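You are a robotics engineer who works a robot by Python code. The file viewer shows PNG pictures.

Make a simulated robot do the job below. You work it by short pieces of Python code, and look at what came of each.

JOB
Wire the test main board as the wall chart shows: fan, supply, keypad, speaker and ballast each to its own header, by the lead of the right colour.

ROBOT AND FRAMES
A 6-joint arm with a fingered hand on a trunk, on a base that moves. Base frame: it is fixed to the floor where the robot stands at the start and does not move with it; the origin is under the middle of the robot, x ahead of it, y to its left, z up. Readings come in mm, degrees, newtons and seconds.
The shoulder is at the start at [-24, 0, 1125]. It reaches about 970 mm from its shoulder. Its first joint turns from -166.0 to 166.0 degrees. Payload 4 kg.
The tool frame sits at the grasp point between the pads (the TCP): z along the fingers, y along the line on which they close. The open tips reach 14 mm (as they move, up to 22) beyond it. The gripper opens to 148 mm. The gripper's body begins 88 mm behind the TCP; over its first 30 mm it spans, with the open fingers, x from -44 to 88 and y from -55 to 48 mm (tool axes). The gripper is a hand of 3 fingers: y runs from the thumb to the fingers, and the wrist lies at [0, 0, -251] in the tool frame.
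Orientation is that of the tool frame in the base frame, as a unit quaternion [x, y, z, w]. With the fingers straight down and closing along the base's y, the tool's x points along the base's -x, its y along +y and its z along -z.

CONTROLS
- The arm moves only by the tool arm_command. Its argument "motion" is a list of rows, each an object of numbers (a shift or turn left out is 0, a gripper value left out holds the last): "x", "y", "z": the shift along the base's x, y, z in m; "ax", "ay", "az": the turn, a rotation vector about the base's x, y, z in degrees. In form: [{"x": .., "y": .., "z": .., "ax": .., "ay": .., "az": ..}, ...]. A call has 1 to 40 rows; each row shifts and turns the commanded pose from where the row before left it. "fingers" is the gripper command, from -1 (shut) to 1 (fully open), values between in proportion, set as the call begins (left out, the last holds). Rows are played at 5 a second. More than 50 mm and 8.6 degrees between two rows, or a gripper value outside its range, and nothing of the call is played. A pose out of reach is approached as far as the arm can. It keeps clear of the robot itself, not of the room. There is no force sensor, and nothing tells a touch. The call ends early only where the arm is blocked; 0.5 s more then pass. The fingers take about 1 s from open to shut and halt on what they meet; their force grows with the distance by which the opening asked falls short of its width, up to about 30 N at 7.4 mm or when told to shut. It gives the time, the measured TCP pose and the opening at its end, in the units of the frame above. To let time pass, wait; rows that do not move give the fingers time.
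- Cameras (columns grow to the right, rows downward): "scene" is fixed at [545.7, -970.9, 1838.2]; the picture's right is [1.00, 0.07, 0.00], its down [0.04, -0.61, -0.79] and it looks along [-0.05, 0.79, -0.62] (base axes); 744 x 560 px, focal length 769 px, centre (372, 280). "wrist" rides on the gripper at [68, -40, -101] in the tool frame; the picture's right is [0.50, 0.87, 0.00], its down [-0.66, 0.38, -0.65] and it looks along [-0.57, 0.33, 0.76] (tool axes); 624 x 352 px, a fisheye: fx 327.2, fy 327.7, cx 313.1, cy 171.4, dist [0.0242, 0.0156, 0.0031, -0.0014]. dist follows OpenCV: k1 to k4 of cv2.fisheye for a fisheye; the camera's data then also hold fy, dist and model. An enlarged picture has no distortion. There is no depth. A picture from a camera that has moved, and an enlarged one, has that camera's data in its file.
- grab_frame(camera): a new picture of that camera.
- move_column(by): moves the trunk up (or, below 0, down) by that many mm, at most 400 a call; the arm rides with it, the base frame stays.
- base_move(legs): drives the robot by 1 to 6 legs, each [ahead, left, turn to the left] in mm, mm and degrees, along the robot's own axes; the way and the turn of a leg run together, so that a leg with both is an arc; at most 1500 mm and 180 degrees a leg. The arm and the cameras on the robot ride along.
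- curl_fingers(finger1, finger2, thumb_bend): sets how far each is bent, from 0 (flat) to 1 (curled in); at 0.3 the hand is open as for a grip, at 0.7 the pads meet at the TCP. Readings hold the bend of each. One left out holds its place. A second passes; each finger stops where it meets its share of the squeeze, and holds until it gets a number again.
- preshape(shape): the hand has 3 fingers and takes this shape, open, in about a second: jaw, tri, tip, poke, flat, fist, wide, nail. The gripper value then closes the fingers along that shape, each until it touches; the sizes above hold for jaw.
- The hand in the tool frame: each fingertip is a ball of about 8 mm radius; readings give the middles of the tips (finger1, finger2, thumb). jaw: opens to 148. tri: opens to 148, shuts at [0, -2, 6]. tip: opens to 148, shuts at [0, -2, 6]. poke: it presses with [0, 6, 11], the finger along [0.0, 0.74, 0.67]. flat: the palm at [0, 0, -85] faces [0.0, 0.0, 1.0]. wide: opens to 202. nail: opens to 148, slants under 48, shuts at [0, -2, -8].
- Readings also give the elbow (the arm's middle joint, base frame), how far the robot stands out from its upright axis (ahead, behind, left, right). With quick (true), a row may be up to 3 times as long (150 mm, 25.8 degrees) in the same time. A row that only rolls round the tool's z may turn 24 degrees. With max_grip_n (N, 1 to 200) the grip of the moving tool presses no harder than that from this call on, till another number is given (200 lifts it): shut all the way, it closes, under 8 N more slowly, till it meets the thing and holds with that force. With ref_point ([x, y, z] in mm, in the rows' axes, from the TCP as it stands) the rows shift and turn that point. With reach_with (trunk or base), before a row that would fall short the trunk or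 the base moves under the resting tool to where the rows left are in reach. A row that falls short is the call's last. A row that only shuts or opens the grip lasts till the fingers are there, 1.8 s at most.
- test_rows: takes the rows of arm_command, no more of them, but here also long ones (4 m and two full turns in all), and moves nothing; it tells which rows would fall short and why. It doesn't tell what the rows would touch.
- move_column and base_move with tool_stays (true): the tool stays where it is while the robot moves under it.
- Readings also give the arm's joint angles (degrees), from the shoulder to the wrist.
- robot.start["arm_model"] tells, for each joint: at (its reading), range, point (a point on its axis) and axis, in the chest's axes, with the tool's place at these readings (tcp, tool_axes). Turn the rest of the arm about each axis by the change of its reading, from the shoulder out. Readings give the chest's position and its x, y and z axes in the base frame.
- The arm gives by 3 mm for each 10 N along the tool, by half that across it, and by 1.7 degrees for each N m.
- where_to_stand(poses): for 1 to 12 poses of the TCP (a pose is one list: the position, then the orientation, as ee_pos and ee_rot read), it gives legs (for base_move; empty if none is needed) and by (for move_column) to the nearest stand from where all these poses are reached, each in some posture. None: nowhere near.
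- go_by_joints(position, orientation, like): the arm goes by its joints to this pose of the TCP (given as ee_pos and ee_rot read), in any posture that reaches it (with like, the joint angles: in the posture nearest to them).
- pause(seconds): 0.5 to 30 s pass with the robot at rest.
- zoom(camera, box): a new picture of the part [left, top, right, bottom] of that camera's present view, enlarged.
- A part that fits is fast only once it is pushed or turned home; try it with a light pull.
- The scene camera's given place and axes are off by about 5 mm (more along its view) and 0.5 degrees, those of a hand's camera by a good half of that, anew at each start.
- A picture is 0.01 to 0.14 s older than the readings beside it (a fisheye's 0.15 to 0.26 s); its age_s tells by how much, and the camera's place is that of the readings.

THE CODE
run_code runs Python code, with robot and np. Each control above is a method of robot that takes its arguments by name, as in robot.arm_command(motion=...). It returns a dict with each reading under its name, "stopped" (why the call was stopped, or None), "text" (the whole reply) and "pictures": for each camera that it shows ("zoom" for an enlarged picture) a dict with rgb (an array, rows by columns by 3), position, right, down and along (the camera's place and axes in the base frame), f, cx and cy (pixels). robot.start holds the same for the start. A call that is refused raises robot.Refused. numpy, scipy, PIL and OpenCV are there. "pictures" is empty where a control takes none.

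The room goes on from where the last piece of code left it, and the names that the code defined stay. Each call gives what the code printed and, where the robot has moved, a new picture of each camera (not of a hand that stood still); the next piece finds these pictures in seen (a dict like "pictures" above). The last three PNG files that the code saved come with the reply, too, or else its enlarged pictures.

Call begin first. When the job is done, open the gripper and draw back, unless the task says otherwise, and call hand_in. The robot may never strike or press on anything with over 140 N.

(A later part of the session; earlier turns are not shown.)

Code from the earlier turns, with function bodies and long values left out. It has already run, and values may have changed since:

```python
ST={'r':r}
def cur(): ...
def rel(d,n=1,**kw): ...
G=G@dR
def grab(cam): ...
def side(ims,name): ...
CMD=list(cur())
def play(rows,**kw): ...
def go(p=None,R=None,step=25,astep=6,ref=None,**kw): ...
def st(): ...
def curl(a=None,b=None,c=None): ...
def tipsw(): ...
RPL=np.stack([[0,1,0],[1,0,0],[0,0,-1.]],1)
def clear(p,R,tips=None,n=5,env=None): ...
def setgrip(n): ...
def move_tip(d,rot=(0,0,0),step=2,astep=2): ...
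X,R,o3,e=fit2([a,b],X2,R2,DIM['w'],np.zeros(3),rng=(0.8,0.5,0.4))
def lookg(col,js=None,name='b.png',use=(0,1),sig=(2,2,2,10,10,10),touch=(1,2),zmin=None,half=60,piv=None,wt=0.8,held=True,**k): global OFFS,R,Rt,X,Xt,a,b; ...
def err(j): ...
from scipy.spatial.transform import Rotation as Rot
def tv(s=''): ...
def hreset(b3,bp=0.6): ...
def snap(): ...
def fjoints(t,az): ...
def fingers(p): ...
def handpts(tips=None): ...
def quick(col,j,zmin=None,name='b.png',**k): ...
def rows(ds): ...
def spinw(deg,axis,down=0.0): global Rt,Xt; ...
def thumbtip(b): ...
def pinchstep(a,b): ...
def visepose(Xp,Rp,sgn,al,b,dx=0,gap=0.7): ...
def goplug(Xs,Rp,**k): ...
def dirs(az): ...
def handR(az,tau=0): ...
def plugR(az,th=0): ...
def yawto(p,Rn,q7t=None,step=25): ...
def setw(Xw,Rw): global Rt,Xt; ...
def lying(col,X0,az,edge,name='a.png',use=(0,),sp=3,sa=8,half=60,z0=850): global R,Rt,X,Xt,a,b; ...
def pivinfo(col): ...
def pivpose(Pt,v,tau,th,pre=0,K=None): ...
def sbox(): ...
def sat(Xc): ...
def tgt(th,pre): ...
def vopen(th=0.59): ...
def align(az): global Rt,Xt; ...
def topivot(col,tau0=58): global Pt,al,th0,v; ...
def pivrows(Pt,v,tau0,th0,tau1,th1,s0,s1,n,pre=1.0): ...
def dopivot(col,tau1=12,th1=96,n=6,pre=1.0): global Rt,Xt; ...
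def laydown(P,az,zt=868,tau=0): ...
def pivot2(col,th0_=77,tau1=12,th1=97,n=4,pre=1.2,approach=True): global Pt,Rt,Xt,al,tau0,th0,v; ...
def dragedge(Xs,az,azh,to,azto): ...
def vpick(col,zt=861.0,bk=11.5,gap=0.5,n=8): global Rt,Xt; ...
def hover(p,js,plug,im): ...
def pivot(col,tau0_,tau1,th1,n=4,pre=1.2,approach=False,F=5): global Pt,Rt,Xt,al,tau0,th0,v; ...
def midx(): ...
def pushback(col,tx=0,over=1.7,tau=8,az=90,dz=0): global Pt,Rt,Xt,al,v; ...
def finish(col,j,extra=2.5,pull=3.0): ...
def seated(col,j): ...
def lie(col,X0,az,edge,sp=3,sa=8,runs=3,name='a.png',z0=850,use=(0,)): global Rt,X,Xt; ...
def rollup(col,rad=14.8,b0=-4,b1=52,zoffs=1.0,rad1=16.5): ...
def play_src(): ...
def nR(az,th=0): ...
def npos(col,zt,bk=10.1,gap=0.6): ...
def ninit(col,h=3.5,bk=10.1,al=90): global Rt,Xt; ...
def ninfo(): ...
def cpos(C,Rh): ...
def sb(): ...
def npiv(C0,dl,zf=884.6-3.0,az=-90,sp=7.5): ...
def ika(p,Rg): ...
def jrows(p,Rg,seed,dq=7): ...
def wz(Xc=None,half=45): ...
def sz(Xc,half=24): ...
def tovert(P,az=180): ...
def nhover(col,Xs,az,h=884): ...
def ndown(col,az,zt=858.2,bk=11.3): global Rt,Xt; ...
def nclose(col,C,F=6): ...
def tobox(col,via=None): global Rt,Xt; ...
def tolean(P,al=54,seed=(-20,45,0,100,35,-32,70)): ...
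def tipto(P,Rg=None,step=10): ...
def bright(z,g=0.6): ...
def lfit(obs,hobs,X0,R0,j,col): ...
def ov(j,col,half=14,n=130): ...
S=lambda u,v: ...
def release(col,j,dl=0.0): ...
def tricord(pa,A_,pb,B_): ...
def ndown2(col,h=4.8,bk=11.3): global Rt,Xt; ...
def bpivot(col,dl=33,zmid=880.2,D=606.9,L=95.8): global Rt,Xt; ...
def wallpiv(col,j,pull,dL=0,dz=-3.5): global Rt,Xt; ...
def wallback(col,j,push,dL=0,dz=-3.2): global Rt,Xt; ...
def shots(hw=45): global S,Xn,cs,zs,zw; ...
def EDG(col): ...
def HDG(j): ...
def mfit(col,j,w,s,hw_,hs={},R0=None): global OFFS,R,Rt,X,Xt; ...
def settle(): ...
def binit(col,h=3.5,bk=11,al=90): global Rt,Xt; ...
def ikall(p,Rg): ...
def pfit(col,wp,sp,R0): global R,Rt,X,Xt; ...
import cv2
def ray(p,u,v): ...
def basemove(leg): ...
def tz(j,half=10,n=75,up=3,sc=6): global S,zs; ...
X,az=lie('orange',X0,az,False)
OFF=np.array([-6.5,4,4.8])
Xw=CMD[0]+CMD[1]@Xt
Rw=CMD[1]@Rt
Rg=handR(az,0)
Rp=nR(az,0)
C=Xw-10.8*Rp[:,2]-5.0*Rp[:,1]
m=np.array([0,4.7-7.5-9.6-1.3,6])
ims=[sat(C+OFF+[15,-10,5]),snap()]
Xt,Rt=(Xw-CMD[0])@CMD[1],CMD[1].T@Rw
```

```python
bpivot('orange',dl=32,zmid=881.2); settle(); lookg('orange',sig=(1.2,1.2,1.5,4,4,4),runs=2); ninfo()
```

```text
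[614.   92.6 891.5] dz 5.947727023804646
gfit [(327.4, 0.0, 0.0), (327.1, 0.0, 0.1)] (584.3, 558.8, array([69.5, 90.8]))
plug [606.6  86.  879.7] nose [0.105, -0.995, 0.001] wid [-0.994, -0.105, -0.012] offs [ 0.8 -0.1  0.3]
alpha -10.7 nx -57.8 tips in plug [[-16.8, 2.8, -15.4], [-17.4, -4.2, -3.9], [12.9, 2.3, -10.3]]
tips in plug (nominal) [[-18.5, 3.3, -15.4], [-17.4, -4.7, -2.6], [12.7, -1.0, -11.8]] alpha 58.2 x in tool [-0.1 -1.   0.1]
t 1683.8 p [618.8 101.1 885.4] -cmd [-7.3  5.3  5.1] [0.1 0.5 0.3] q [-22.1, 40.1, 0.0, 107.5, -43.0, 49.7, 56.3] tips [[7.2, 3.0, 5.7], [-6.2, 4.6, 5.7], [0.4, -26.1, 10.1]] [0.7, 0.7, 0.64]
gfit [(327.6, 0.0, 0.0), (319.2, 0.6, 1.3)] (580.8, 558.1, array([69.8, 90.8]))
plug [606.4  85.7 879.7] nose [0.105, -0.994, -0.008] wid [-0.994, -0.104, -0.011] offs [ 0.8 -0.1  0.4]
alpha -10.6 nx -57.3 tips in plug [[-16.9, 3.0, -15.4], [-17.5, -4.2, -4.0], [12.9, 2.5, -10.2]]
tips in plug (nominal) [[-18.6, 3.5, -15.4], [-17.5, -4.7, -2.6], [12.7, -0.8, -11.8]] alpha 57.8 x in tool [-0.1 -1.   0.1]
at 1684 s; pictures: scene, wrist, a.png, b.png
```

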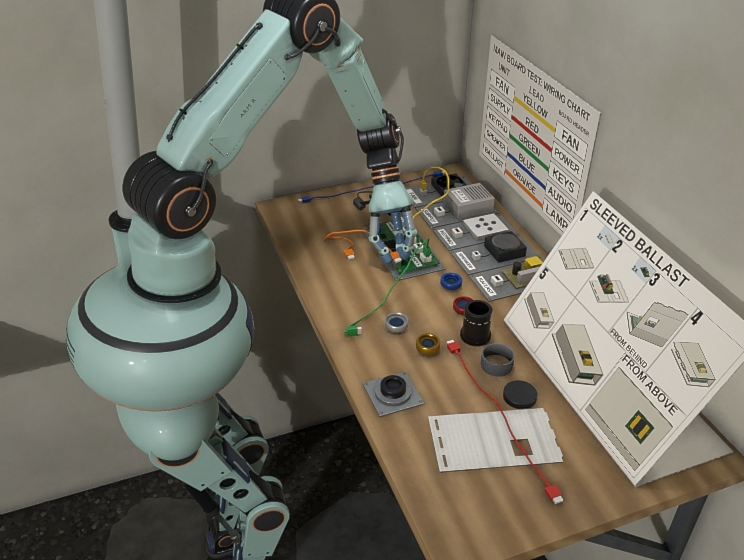

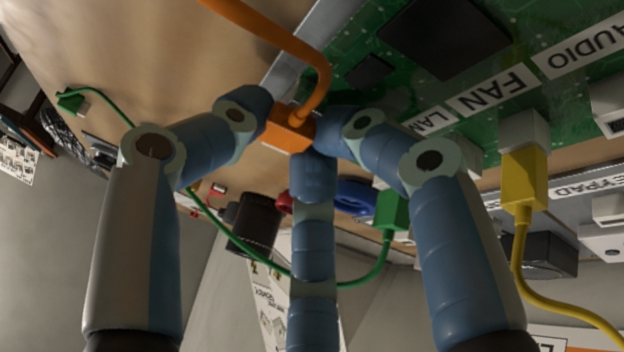

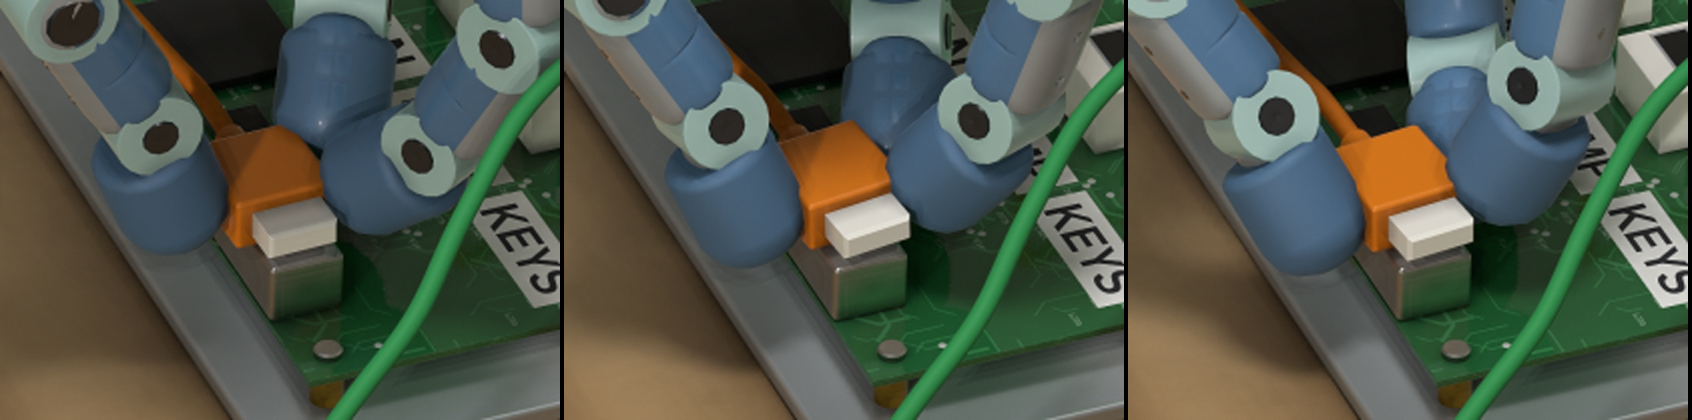

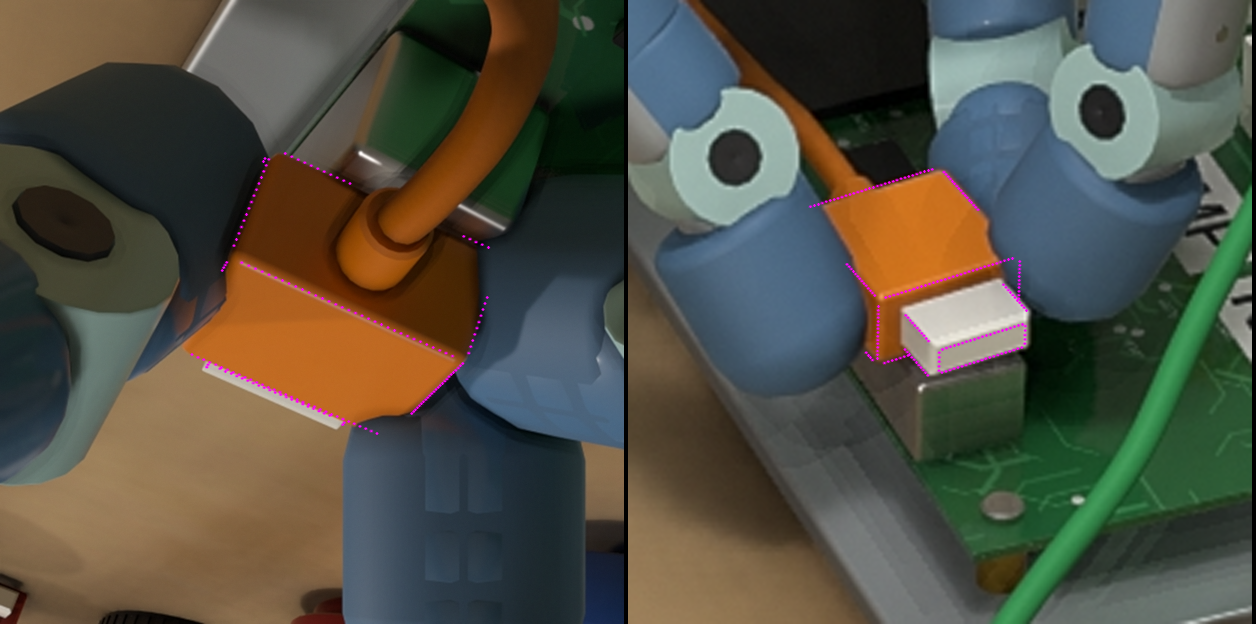

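```python
OFF=np.array([-7,4.5,5.2])
Rg=handR(180,57); print(clear(G[9]+[0,0,9.5]-Rg@[0,-10.5,6],Rg,n=6),ikall(G[9]+[0,0,9.5]-Rg@[0,-10.5,6],Rg))
for P in ([560,90,1200],[540,30,1200],[540,30,1150],[620,10,1100]): print(P,ika(np.array(P,float),handR(180,0)))
rel([0,0,12],3); go(CMD[0]+[0,0,40],handR(-90,-10),step=10,astep=6); go([580,100,1020],handR(-130,0),step=15,astep=7); settle(); st()
```

```text
[('f2.0', 'sballast', -1.8), ('f3.0', 'sballast', 0.8), ('f2.1', 'plates', 1.5), ('f2.2', 'rring', 2.6), ('f2.1', 'table', 4.5), ('f2.0', 'plates', 5.3)] [[13.0, 47.0, 0.0, 119.0, -15.0, -49.0, 94.0]]
[560, 90, 1200] [[-7.0, -3.0, 0.0, 107.0, -1.0, 71.0, 96.0]]
[540, 30, 1200] [[3.0, -7.0, 0.0, 110.0, 0.0, 71.0, 86.0]]
[540, 30, 1150] [[3.0, -4.0, 0.0, 116.0, 0.0, 62.0, 86.0]]
[620, 10, 1100] [[5.0, 10.0, 0.0, 106.0, 1.0, 58.0, 84.0]]
t 1689.2 p [ 574.   105.4 1024.7] -cmd [-6.   5.4  4.7] [-0.   0.   0.8] q [-8.2, 10.9, 0.0, 120.3, -1.0, 43.1, 47.7] tips [[7.2, 3.1, 7.0], [-7.1, 3.6, 4.7], [0.4, -26.1, 10.1]] [0.7, 0.7, 0.64]
at 1689 s; pictures: scene, wrist
```

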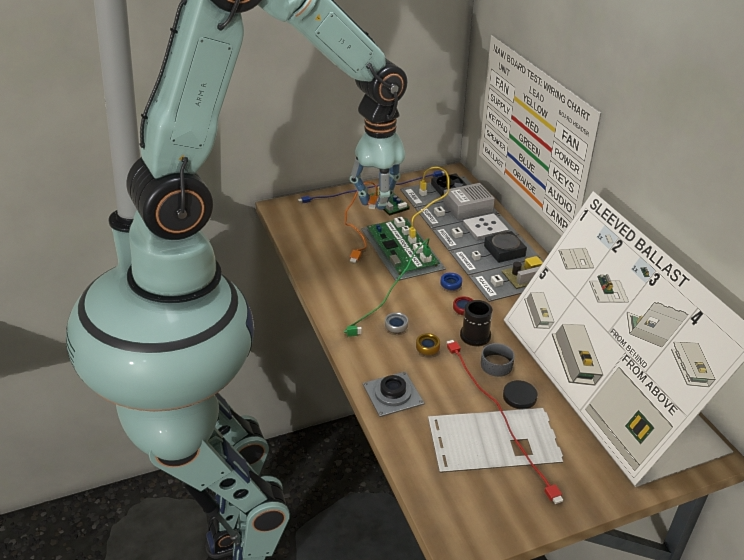

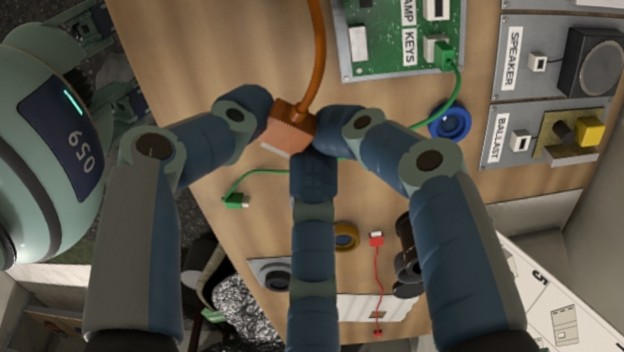

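```python
go([545,110,1120],handR(-160,0),step=15,astep=7); settle(); ims=[grab('scene')['rgb'][60:360,250:480]]
go([535,90,1185],handR(-180,0),step=12,astep=7); play([{}]*4); ims+=[grab('scene')['rgb'][60:360,250:480]]
side([cv2.resize(i,None,fx=2,fy=2) for i in ims],'a.png')
```

```text
at 1696 s; pictures: scene, wrist, a.png
```

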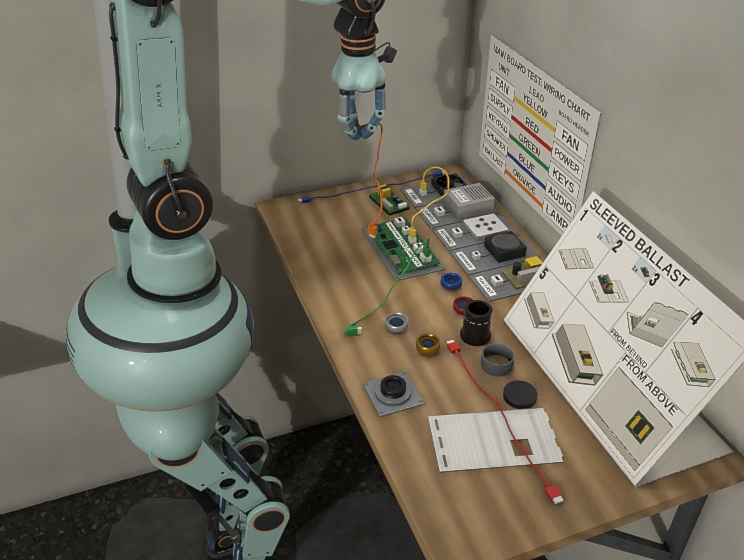

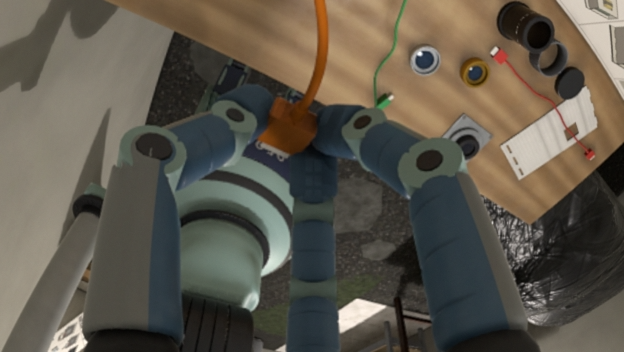

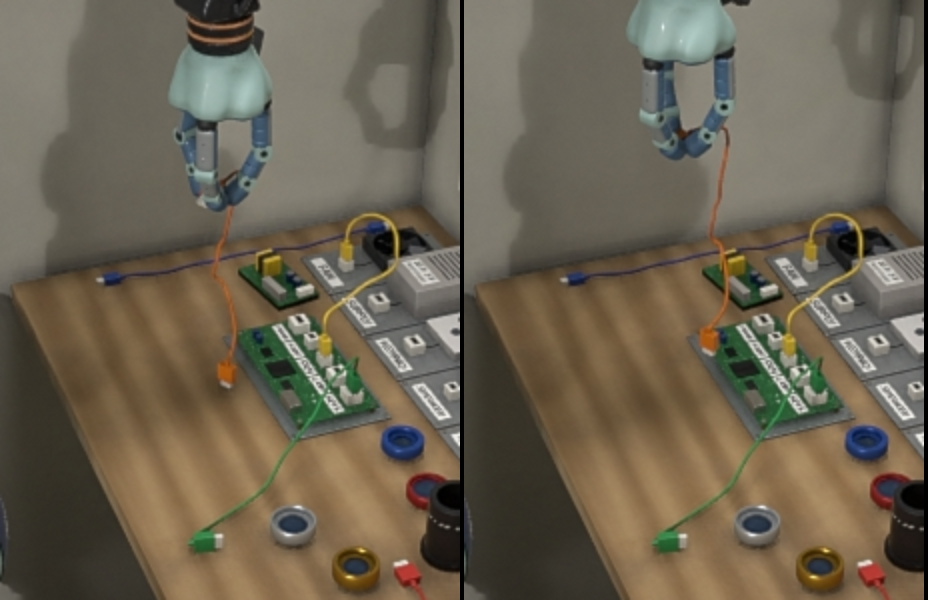

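```python
go([490,40,1160],step=10); play([{}]*4); go([490,40,1122],step=8); ims=[grab('scene')['rgb'][60:360,250:550]]
go([540,30,1085],step=10); go([620,10,1040],step=10); ims+=[grab('scene')['rgb'][60:360,250:550]]; go([700,-10,1000],step=12); settle(); st()
side([cv2.resize(i,None,fx=2,fy=2) for i in ims],'a.png')
```

```text
t 1708.8 p [ 692.6   -5.1 1004.5] -cmd [-7.4  4.9  4.5] [ 0.  -0.4  0.7] q [5.9, 27.1, 0.0, 97.0, 1.0, 50.0, 82.5] tips [[7.2, 3.1, 7.0], [-7.1, 3.6, 4.7], [0.4, -26.1, 10.1]] [0.7, 0.7, 0.64]
at 1709 s; pictures: scene, wrist, a.png
```

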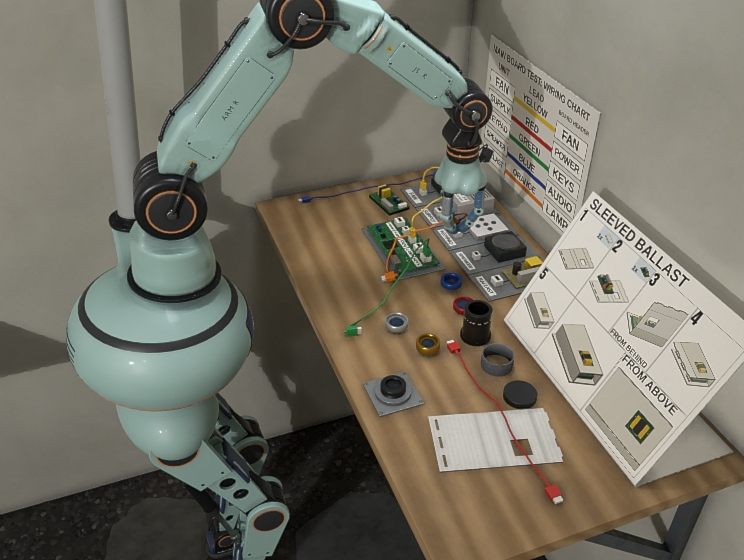

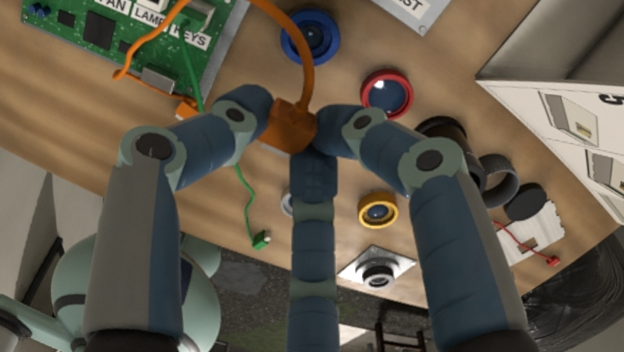

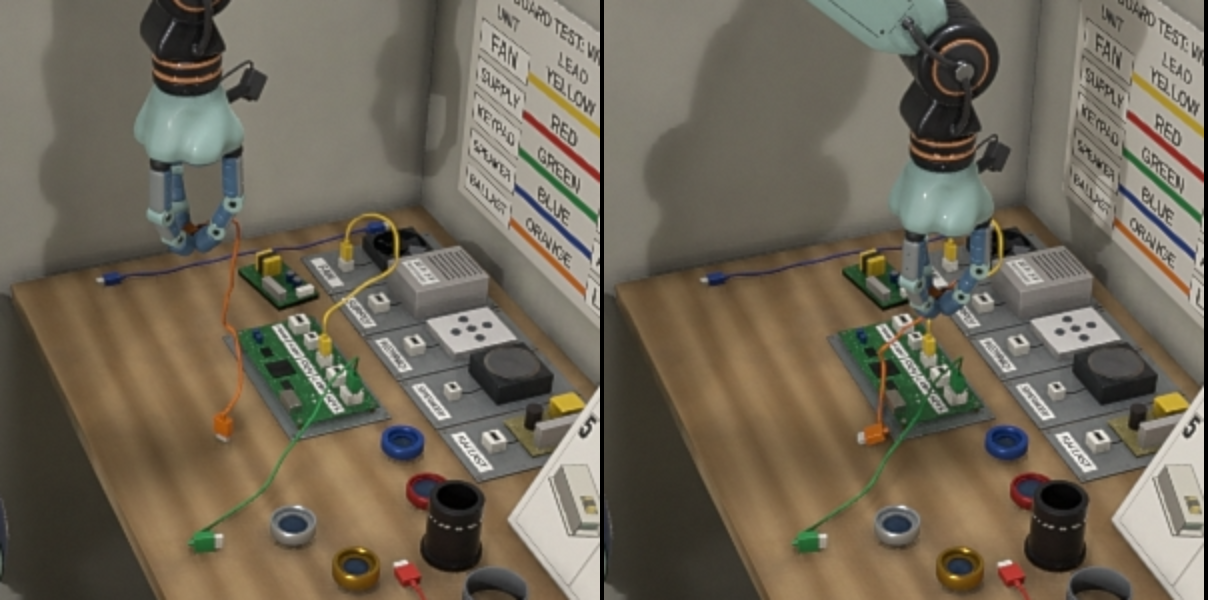

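```python
tolean([770,-20,985],55,seed=(12,35,0,118,-15,-40,94)); settle(); st()
```

```text
[ 6. 29.  0. 95.  1. 51. 83.] [ 11.  28.   0. 125. -18. -35.  99.] 16 path [[708.0, -18.0, 991.0], [730.0, -37.0, 972.0], [748.0, -49.0, 962.0], [761.0, -51.0, 963.0], [767.0, -44.0, 971.0], [765.0, -30.0, 988.0]]
None
t 1713.1 p [756.9 -24.1 993.6] -cmd [-8.2  5.5  5.2] [-0.4 -0.2  0.5] q [11.0, 27.2, 0.0, 127.0, -17.5, -35.9, 98.0] tips [[7.2, 3.1, 7.0], [-7.1, 3.6, 4.7], [0.4, -26.1, 10.1]] [0.7, 0.7, 0.64]
at 1713 s; pictures: scene, wrist
```

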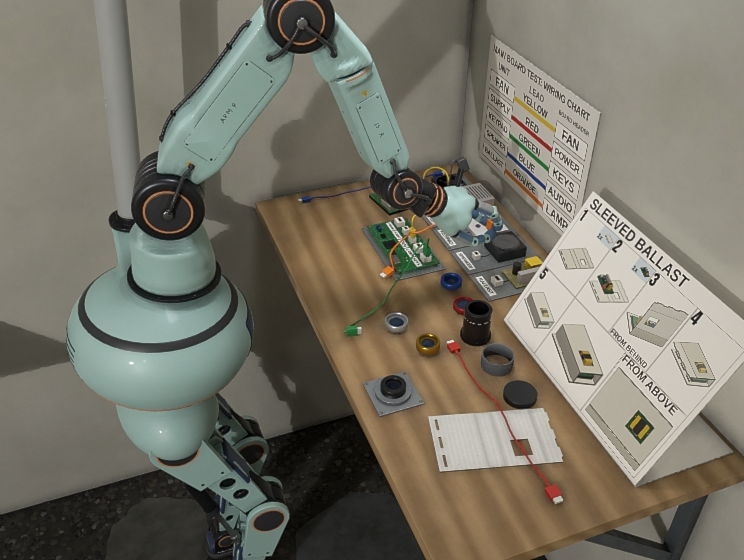

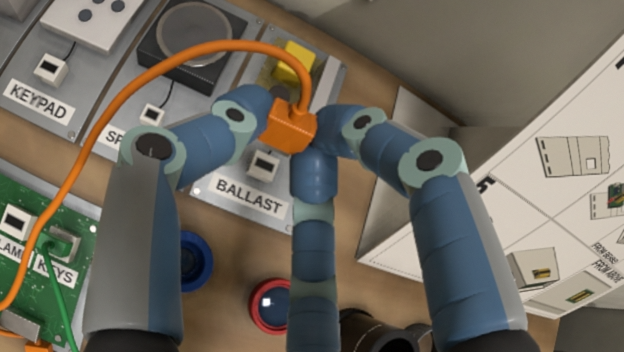

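```python
OFF=np.array([-7.5,5,5.2])
Rsq=RPL@Rt.T; Rg=Rot.from_rotvec([0,np.radians(2.5),0]).as_matrix()@Rsq; print(Rg.round(2)); 
print(clear(G[9]+[0,0,0]-Rg@Xt,Rg,n=6))
tipto(G[9]+[12,0,50],Rg,step=12); tipto(G[9]+[12,0,9],step=8)
setgrip(20); r=curl(0.70,0.70,0.75); print(r['fingertips']); settle(); Xt=Xt+[0,1.5,0]
lookg('orange',js=[9],sig=(1.5,1.5,1.5,4,4,4),runs=3); ninfo(); print(err(9)); st()
```

```text
[[ 0.6  0.   0.8]
 [-0.1 -1.   0.1]
 [ 0.8 -0.1 -0.6]]
[('f2.0', 'sballast', -0.9), ('f2.1', 'plates', 0.9), ('f3.0', 'sballast', 1.8), ('f2.2', 'rring', 2.6), ('f2.1', 'table', 3.9), ('f2.0', 'plates', 4.8)]
[[7.0, 5.7, 5.9], [-7.8, 4.9, 5.5], [0.3, -23.4, 9.3]]
camfix [ 0.5 -1.  -0.4] 190.1
gfit [(202.4, 0.0, 0.0), (197.8, 0.7, 1.3), (192.4, 1.6, 3.9)] (394.9, 382.1, array([53.6, 34.8]))
plug [795.8 -37.2 883.4] nose [-0.159, -0.016, -0.987] wid [0.045, 0.999, -0.024] offs [-0.2  0.3  0.2]
alpha -13.6 nx -64.2 tips in plug [[-17.1, 2.8, -16.5], [-15.0, -3.7, -3.7], [12.5, 0.4, -12.0]]
tip-slot [11.7 -4.1  7.6] shoulder [13.  -4.  15.5] rot err [-1.1  9.1 -2.7]
tips in plug (nominal) [[-16.2, 3.0, -17.1], [-15.3, -3.5, -3.4], [12.2, -2.3, -12.9]] alpha 64.8 x in tool [-0.1 -1.   0.1]
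(array([11.6, -4. ,  7.7]), array([-1.1,  9.1, -2.7]))
t 1718.4 p [791.3 -46.4 898.2] -cmd [-6.1  5.6  5.7] [-0.5 -0.3  0.6] q [15.0, 44.4, 0.0, 116.3, -26.0, -43.5, 105.3] tips [[7.0, 5.7, 5.9], [-7.4, 4.3, 5.7], [0.3, -23.4, 9.3]] [0.7, 0.7, 0.65]
at 1718 s; pictures: scene, wrist, b.png
```

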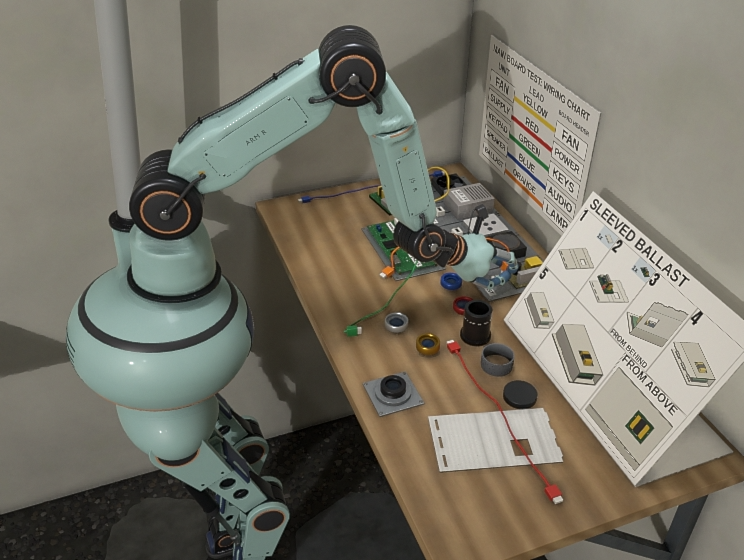

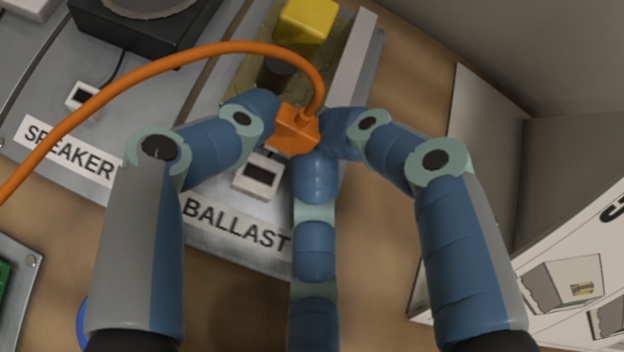

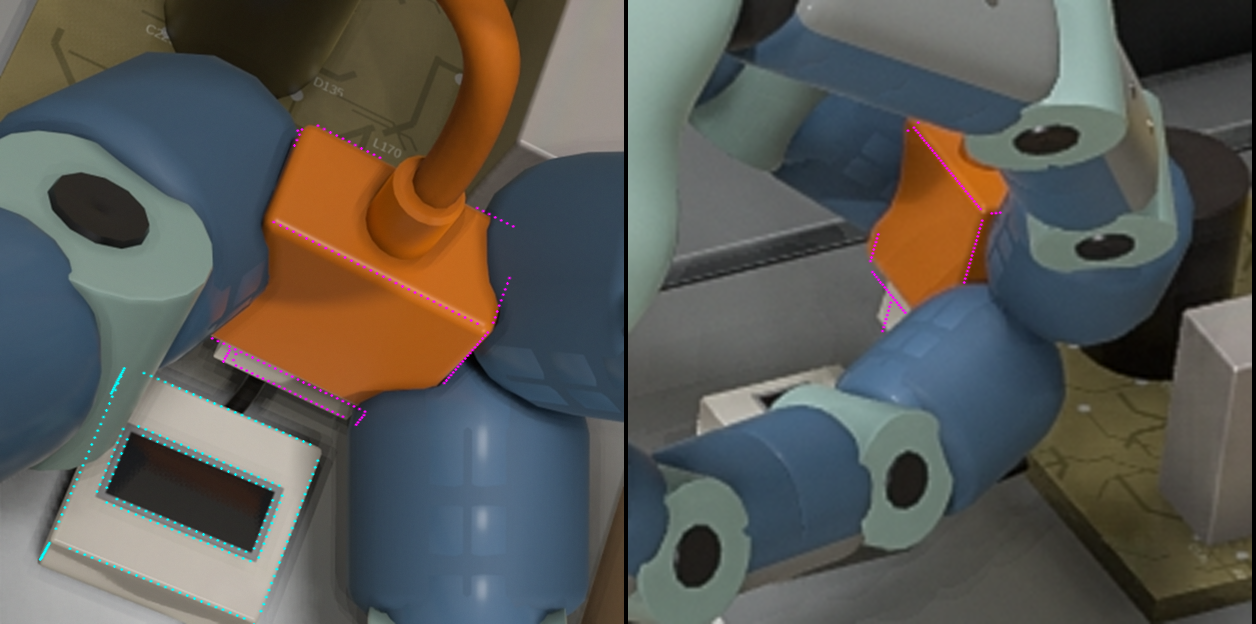

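```python
move_tip([-4,3.3,-2.5],(0,-2.5,2.5)); settle(); print(clear(cur()[0]+[-7,0,-11],cur()[1],n=4)); lookg('orange',js=[9],sig=(1,1,1,2,2,2),runs=2); print(err(9)); shots(45)
```

```text
[('f2.0', 'sballast', -1.3), ('f2.1', 'plates', 1.9), ('f2.2', 'rring', 3.0), ('f3.0', 'sballast', 4.6)]
camfix [ 1.  -1.4 -0.5] 185.6
gfit [(200.0, 0.0, 0.0), (199.6, 0.4, 0.8)] (391.9, 382.5, array([58.2, 27.7]))
plug [791.8 -33.7 880.5] nose [-0.115, 0.006, -0.993] wid [-0.006, 1.0, 0.007] offs [0.1 0.2 0.3]
alpha -10.0 nx -64.4 tips in plug [[-17.1, 2.5, -17.1], [-15.2, -4.0, -4.3], [12.4, 0.4, -11.8]]
tip-slot [ 8.  -0.4  4.7] shoulder [ 9.  -0.5 12.7] rot err [0.4 6.6 0.4]
(array([ 8.1, -0.4,  4.9]), array([0.4, 6.6, 0.4]))
at 1720 s; pictures: scene, wrist, a.png, b.png
```

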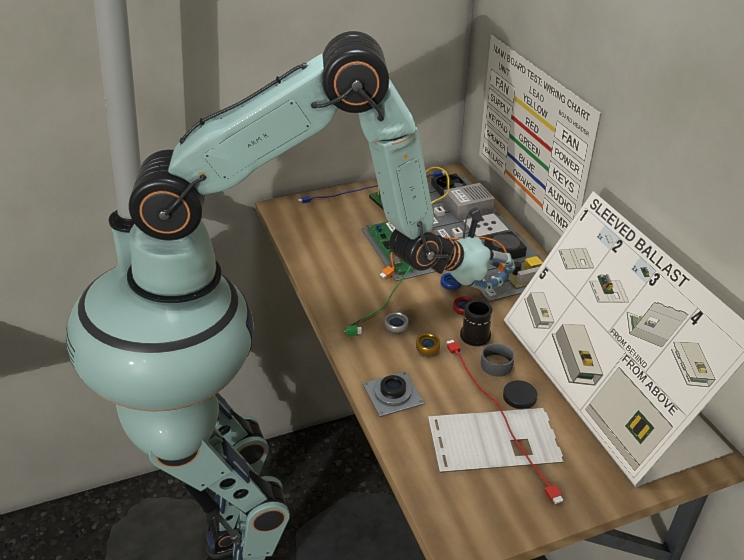

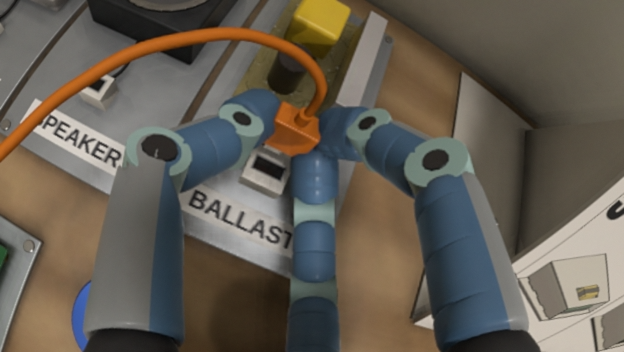

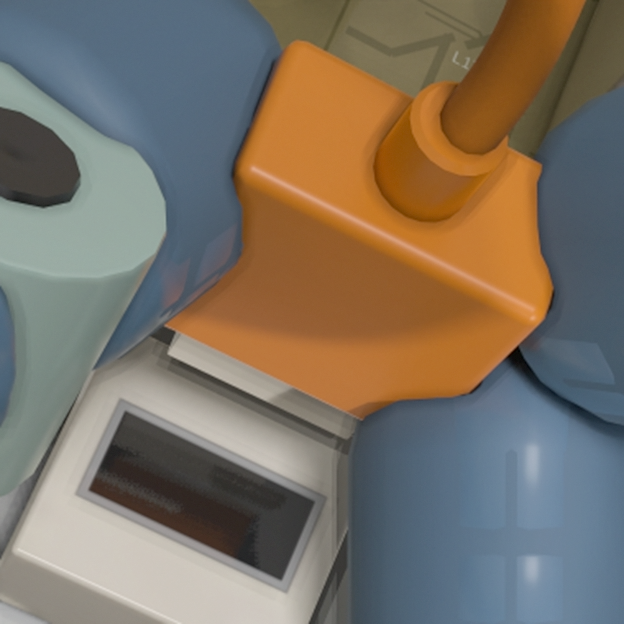

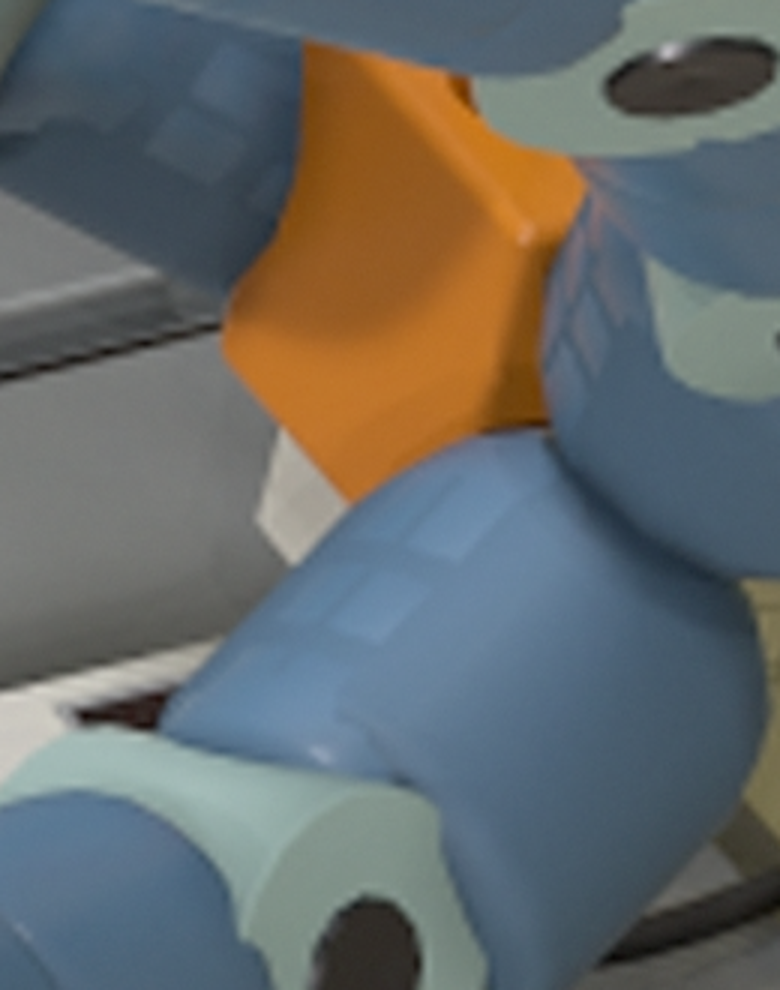

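```python
mfit('orange',9,dict(far=[(310,43),(410,97)],left=[(283,55),(240,155)],near=[(270,178),(520,310)],nbot=[(180,333),(350,414)],rsil=[(530,335),(480,385)],tl=[(177,333),(168,352)],tn=[(172,355),(345,438)]),
 dict(nbot=[(228,355),(345,497)],tl=[(280,432),(259,515)],tn=[(260,522),(290,563)],rvert=[(522,250),(478,425)],near=[(370,60),(515,222)]),
 dict(sl=[(127,412),(90,490)],sr=[(314,503),(283,578)],sn=[(100,497),(270,574)],sf=[(135,413),(305,497)],l=[(92,375),(15,530)],n=[(25,553),(180,618)]),R0=R); print(err(9))
```

```text
res [ 1.3  1.8  0.2 -0.2 -2.5 -0.6  0.6  0.2  0.2 -0.1  0.4 -0.8 -0.4 -0.4 -0.8 -0.3  0.2  0.4 -0.8 -0.2 -0.2  0.2  1.   0.4 -1.6 -1.3 -0.6 -0.9 -0.8  0.3 -0.2
 -1.2  1.6  3.  -0.3  2.2] cam [ 0.2 -1.1  1.7 -0.  -0.2 -0.3] sd [0.2 0.1 0.5 0.3 0.3 0.5]
tip-slot [ 7.9 -0.1  6.8] rot [0.9 4.8 0.8]
tips in plug (nominal) [[-16.0, 2.7, -17.7], [-15.6, -4.2, -4.2], [12.2, -2.2, -12.7]] alpha 63.0 x in tool [-0.  -1.   0.1]
(array([ 7.9, -0.1,  6.8]), array([0.9, 4.8, 0.8]))
at 1720 s; pictures: none, as the robot has not moved
```

```python
rel([-7.9,0.2,-3],3); settle(); print(cur()[0]-CMD[0]); ims=[wz(G[9]+[0,0,6])]
for dz in (3,2):
    rel([0,0,-dz]); settle(); print(cur()[0]-CMD[0],ST['r']['fingertips']); ims.append(wz(G[9]+[0,0,6]))
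side(ims,'a.png'); side([ov(9,'orange',n=170)],'b.png')
```

```text
[-6.6  4.8  5.9]
[-7.3  4.9  5.3] [[7.0, 5.7, 5.9], [-7.4, 4.3, 5.7], [0.3, -23.4, 9.3]]
[-6.5  4.9  6.4] [[7.7, 3.6, 6.7], [-7.4, 4.3, 5.7], [0.3, -23.4, 9.3]]
at 1724 s; pictures: scene, wrist, a.png, b.png
```

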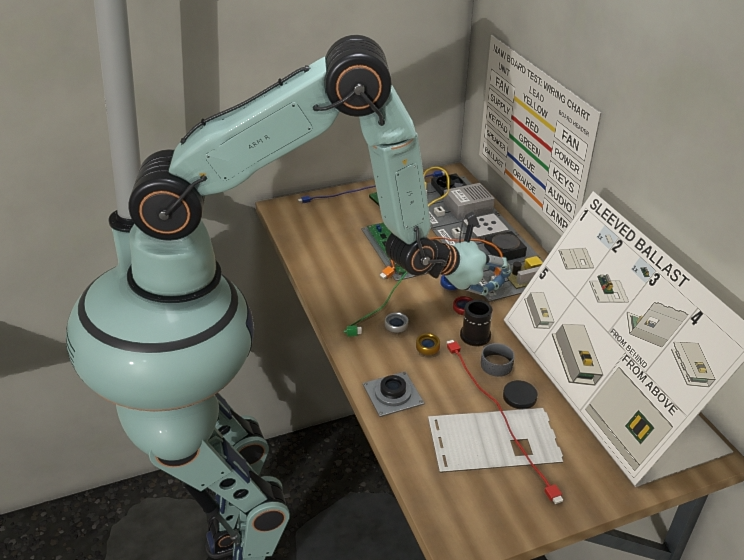

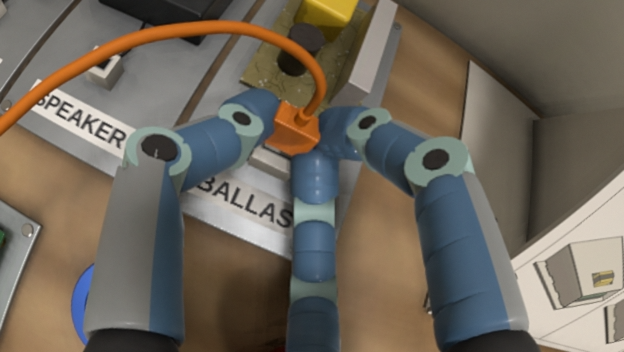

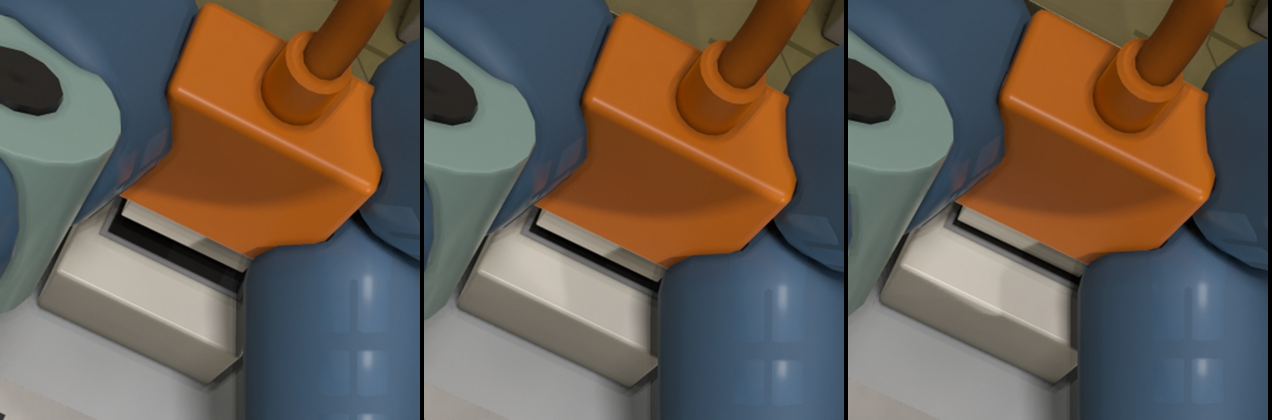

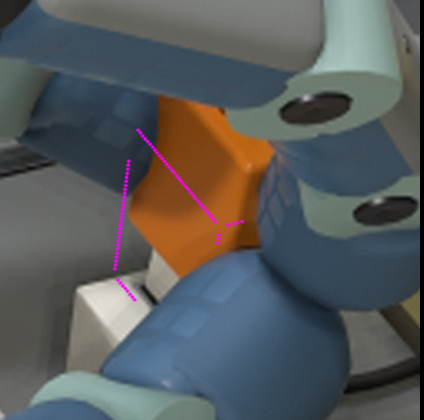

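```python
rel([-0.8,0,0]); ims=[];im2=[]
for dz in (1.5,2,2):
    rel([0,0,-dz]); settle(); print(cur()[0]-CMD[0],ST['r']['fingertips']); ims.append(wz(G[9]+[0,0,6])); im2.append(ov(9,'orange',n=170))
side(ims,'a.png'); side(im2,'b.png')
```

```text
[-6.7  5.5  6. ] [[7.7, 3.6, 6.7], [-7.4, 4.3, 5.7], [0.3, -23.4, 9.3]]
[-6.4  5.2  5.8] [[7.7, 3.6, 6.7], [-6.2, 4.4, 4.4], [0.3, -23.4, 9.3]]
[-5.7  6.   7.1] [[9.1, 3.1, 5.5], [-6.2, 4.4, 4.4], [-0.1, -24.7, 9.6]]
at 1727 s; pictures: scene, wrist, a.png, b.png
```

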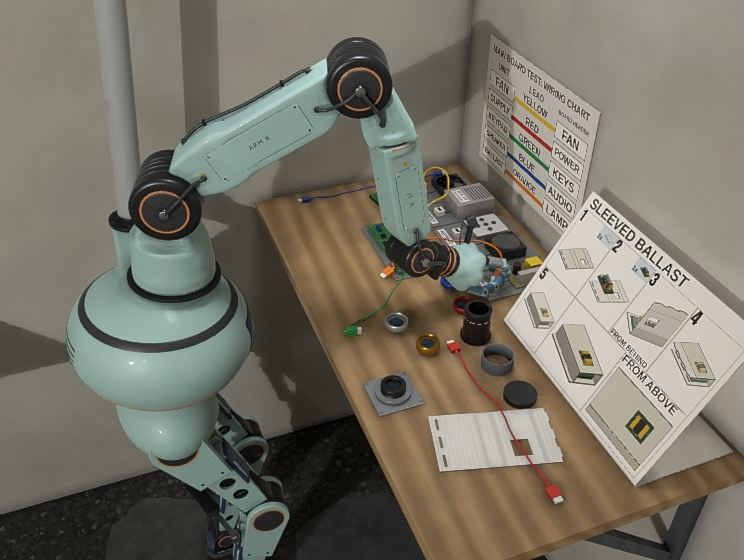

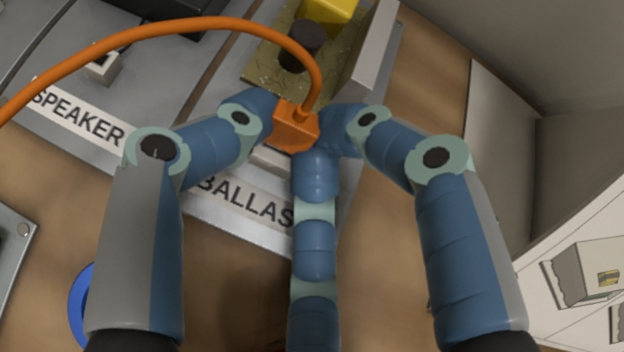

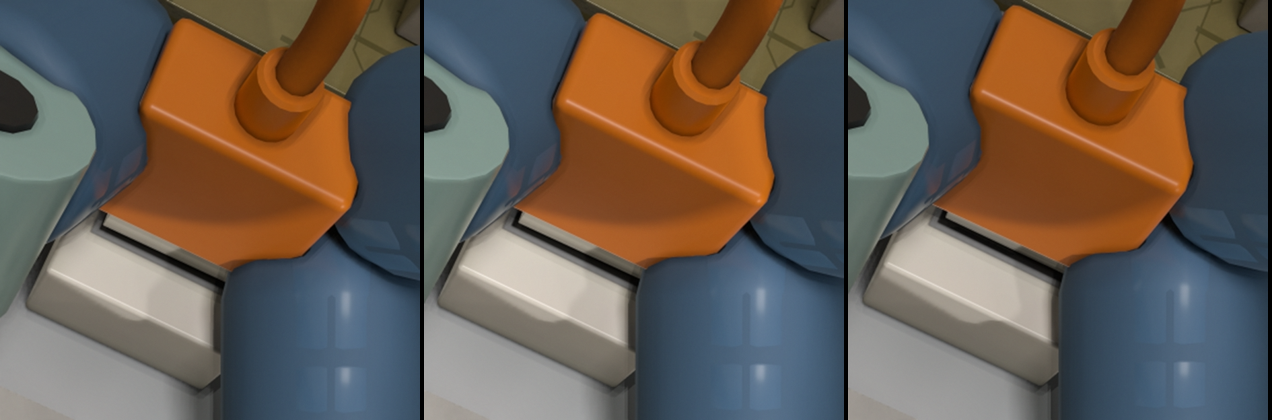

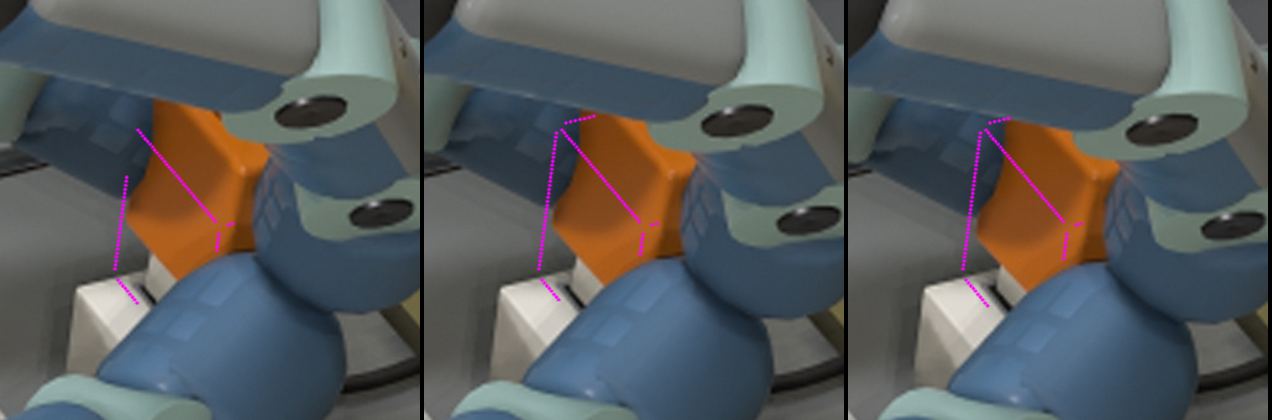

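```python
ims=[];im2=[]
for d in ([-2,0,0],[-0.7,0,-2],[-0.5,0,-2]):
    rel(d); settle(); print(cur()[0]-CMD[0],ST['r']['fingertips']); ims.append(wz(G[9]+[0,0,6])); im2.append(ov(9,'orange',n=170))
side(ims,'a.png'); side(im2,'b.png')
```

```text
[-5.5  4.8  7.5] [[9.1, 3.1, 5.5], [-6.2, 4.4, 4.4], [-0.1, -24.7, 9.6]]
[-4.8  6.   8.3] [[9.1, 3.1, 5.5], [-5.6, 3.5, 4.7], [-0.1, -24.7, 9.6]]
[-5.4  6.9  6.7] [[6.9, 6.6, 7.2], [-8.1, 7.0, 6.3], [0.5, -20.9, 9.4]]
at 1731 s; pictures: scene, wrist, a.png, b.png
```

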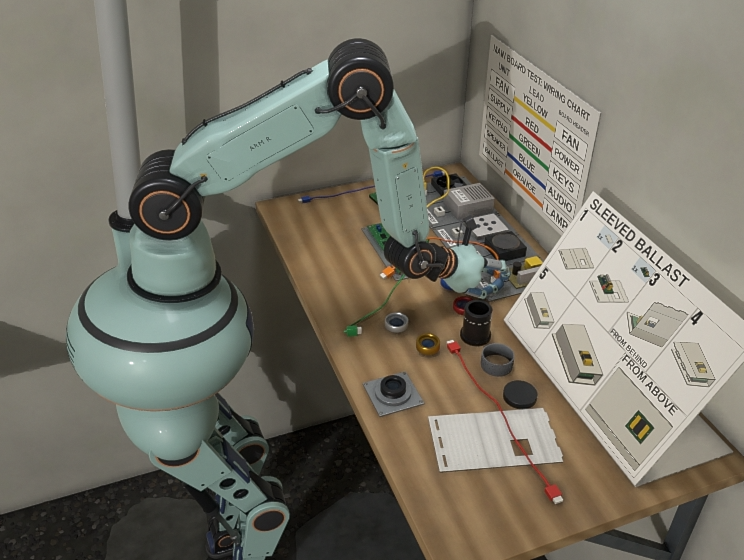

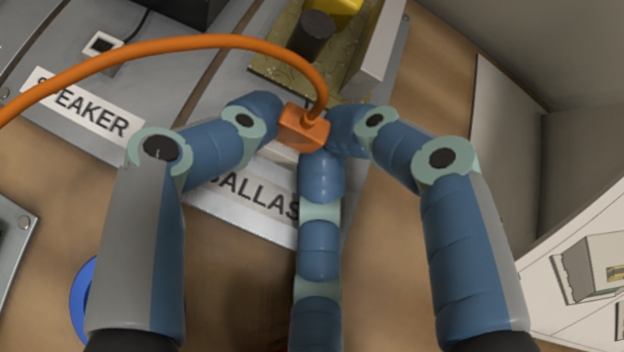

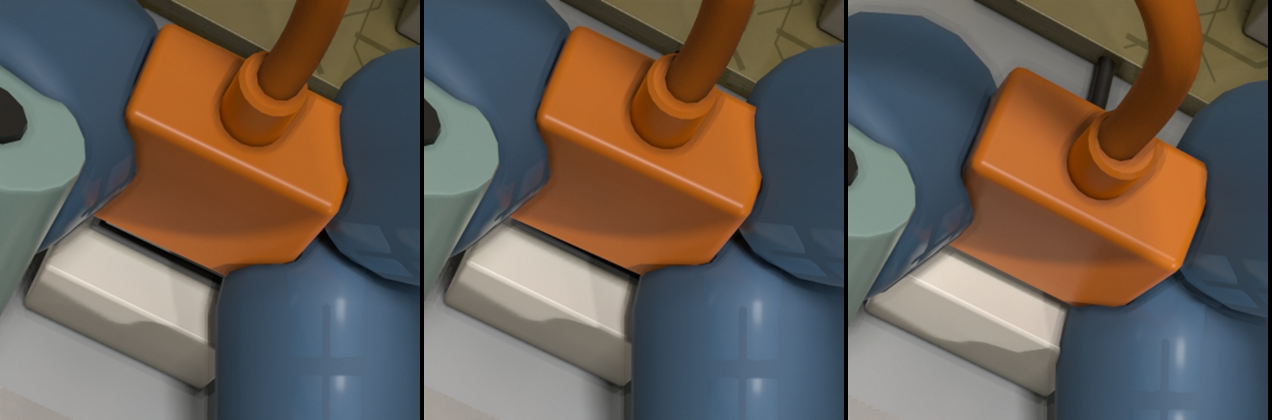

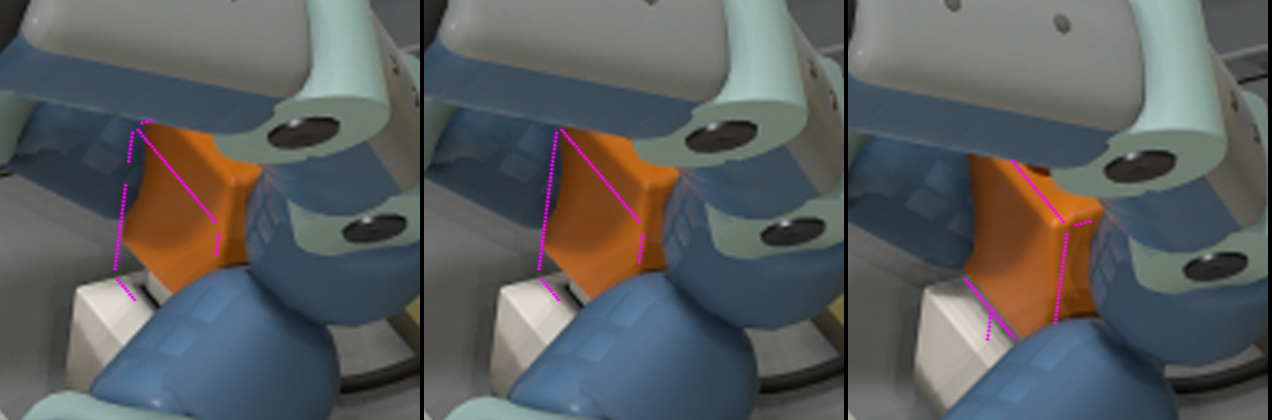

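```python
rel([0.8,0,4.0],2); release('orange',9); st()
```

```text
[[12.0, 5.8, 6.4], [-9.6, 8.5, 5.3], [-0.3, -40.0, 7.8]] [0.67, 0.68, 0.56]
camfix [ 0.8 -2.3 -0.2] 76.7
gfit [(256.4, 0.0, 0.0), (248.8, 0.1, 0.9), (245.0, 1.3, 3.7)] (372.3, 365.1, array([62.2, 85.1]))
plug [783.2 -33.1 868.7] nose [0.106, -0.031, -0.994] wid [0.018, 0.999, -0.029] offs [-0.   0.2  0.2]
alpha -11.5 nx -51.3 tips in plug [[-25.8, -13.4, -59.8], [-24.6, -27.7, -42.3], [14.9, -23.4, -55.9]]
tip-slot [ 1.2 -0.1 -7.1] shoulder [0.4 0.1 0.8] rot err [-1.7 -6.1 -1. ]
t 1736.9 p [749.  -47.4 920.1] -cmd [-7.6  5.4  1.8] [-0.7 -0.2  0.4] q [18.2, 40.0, 0.0, 124.8, -30.1, -50.1, 103.5] tips [[12.0, 6.9, 6.2], [-10.6, 6.8, 5.9], [0.7, -33.6, 6.4]] [0.67, 0.67, 0.56]
at 1737 s; pictures: scene, wrist, a.png, b.png
```

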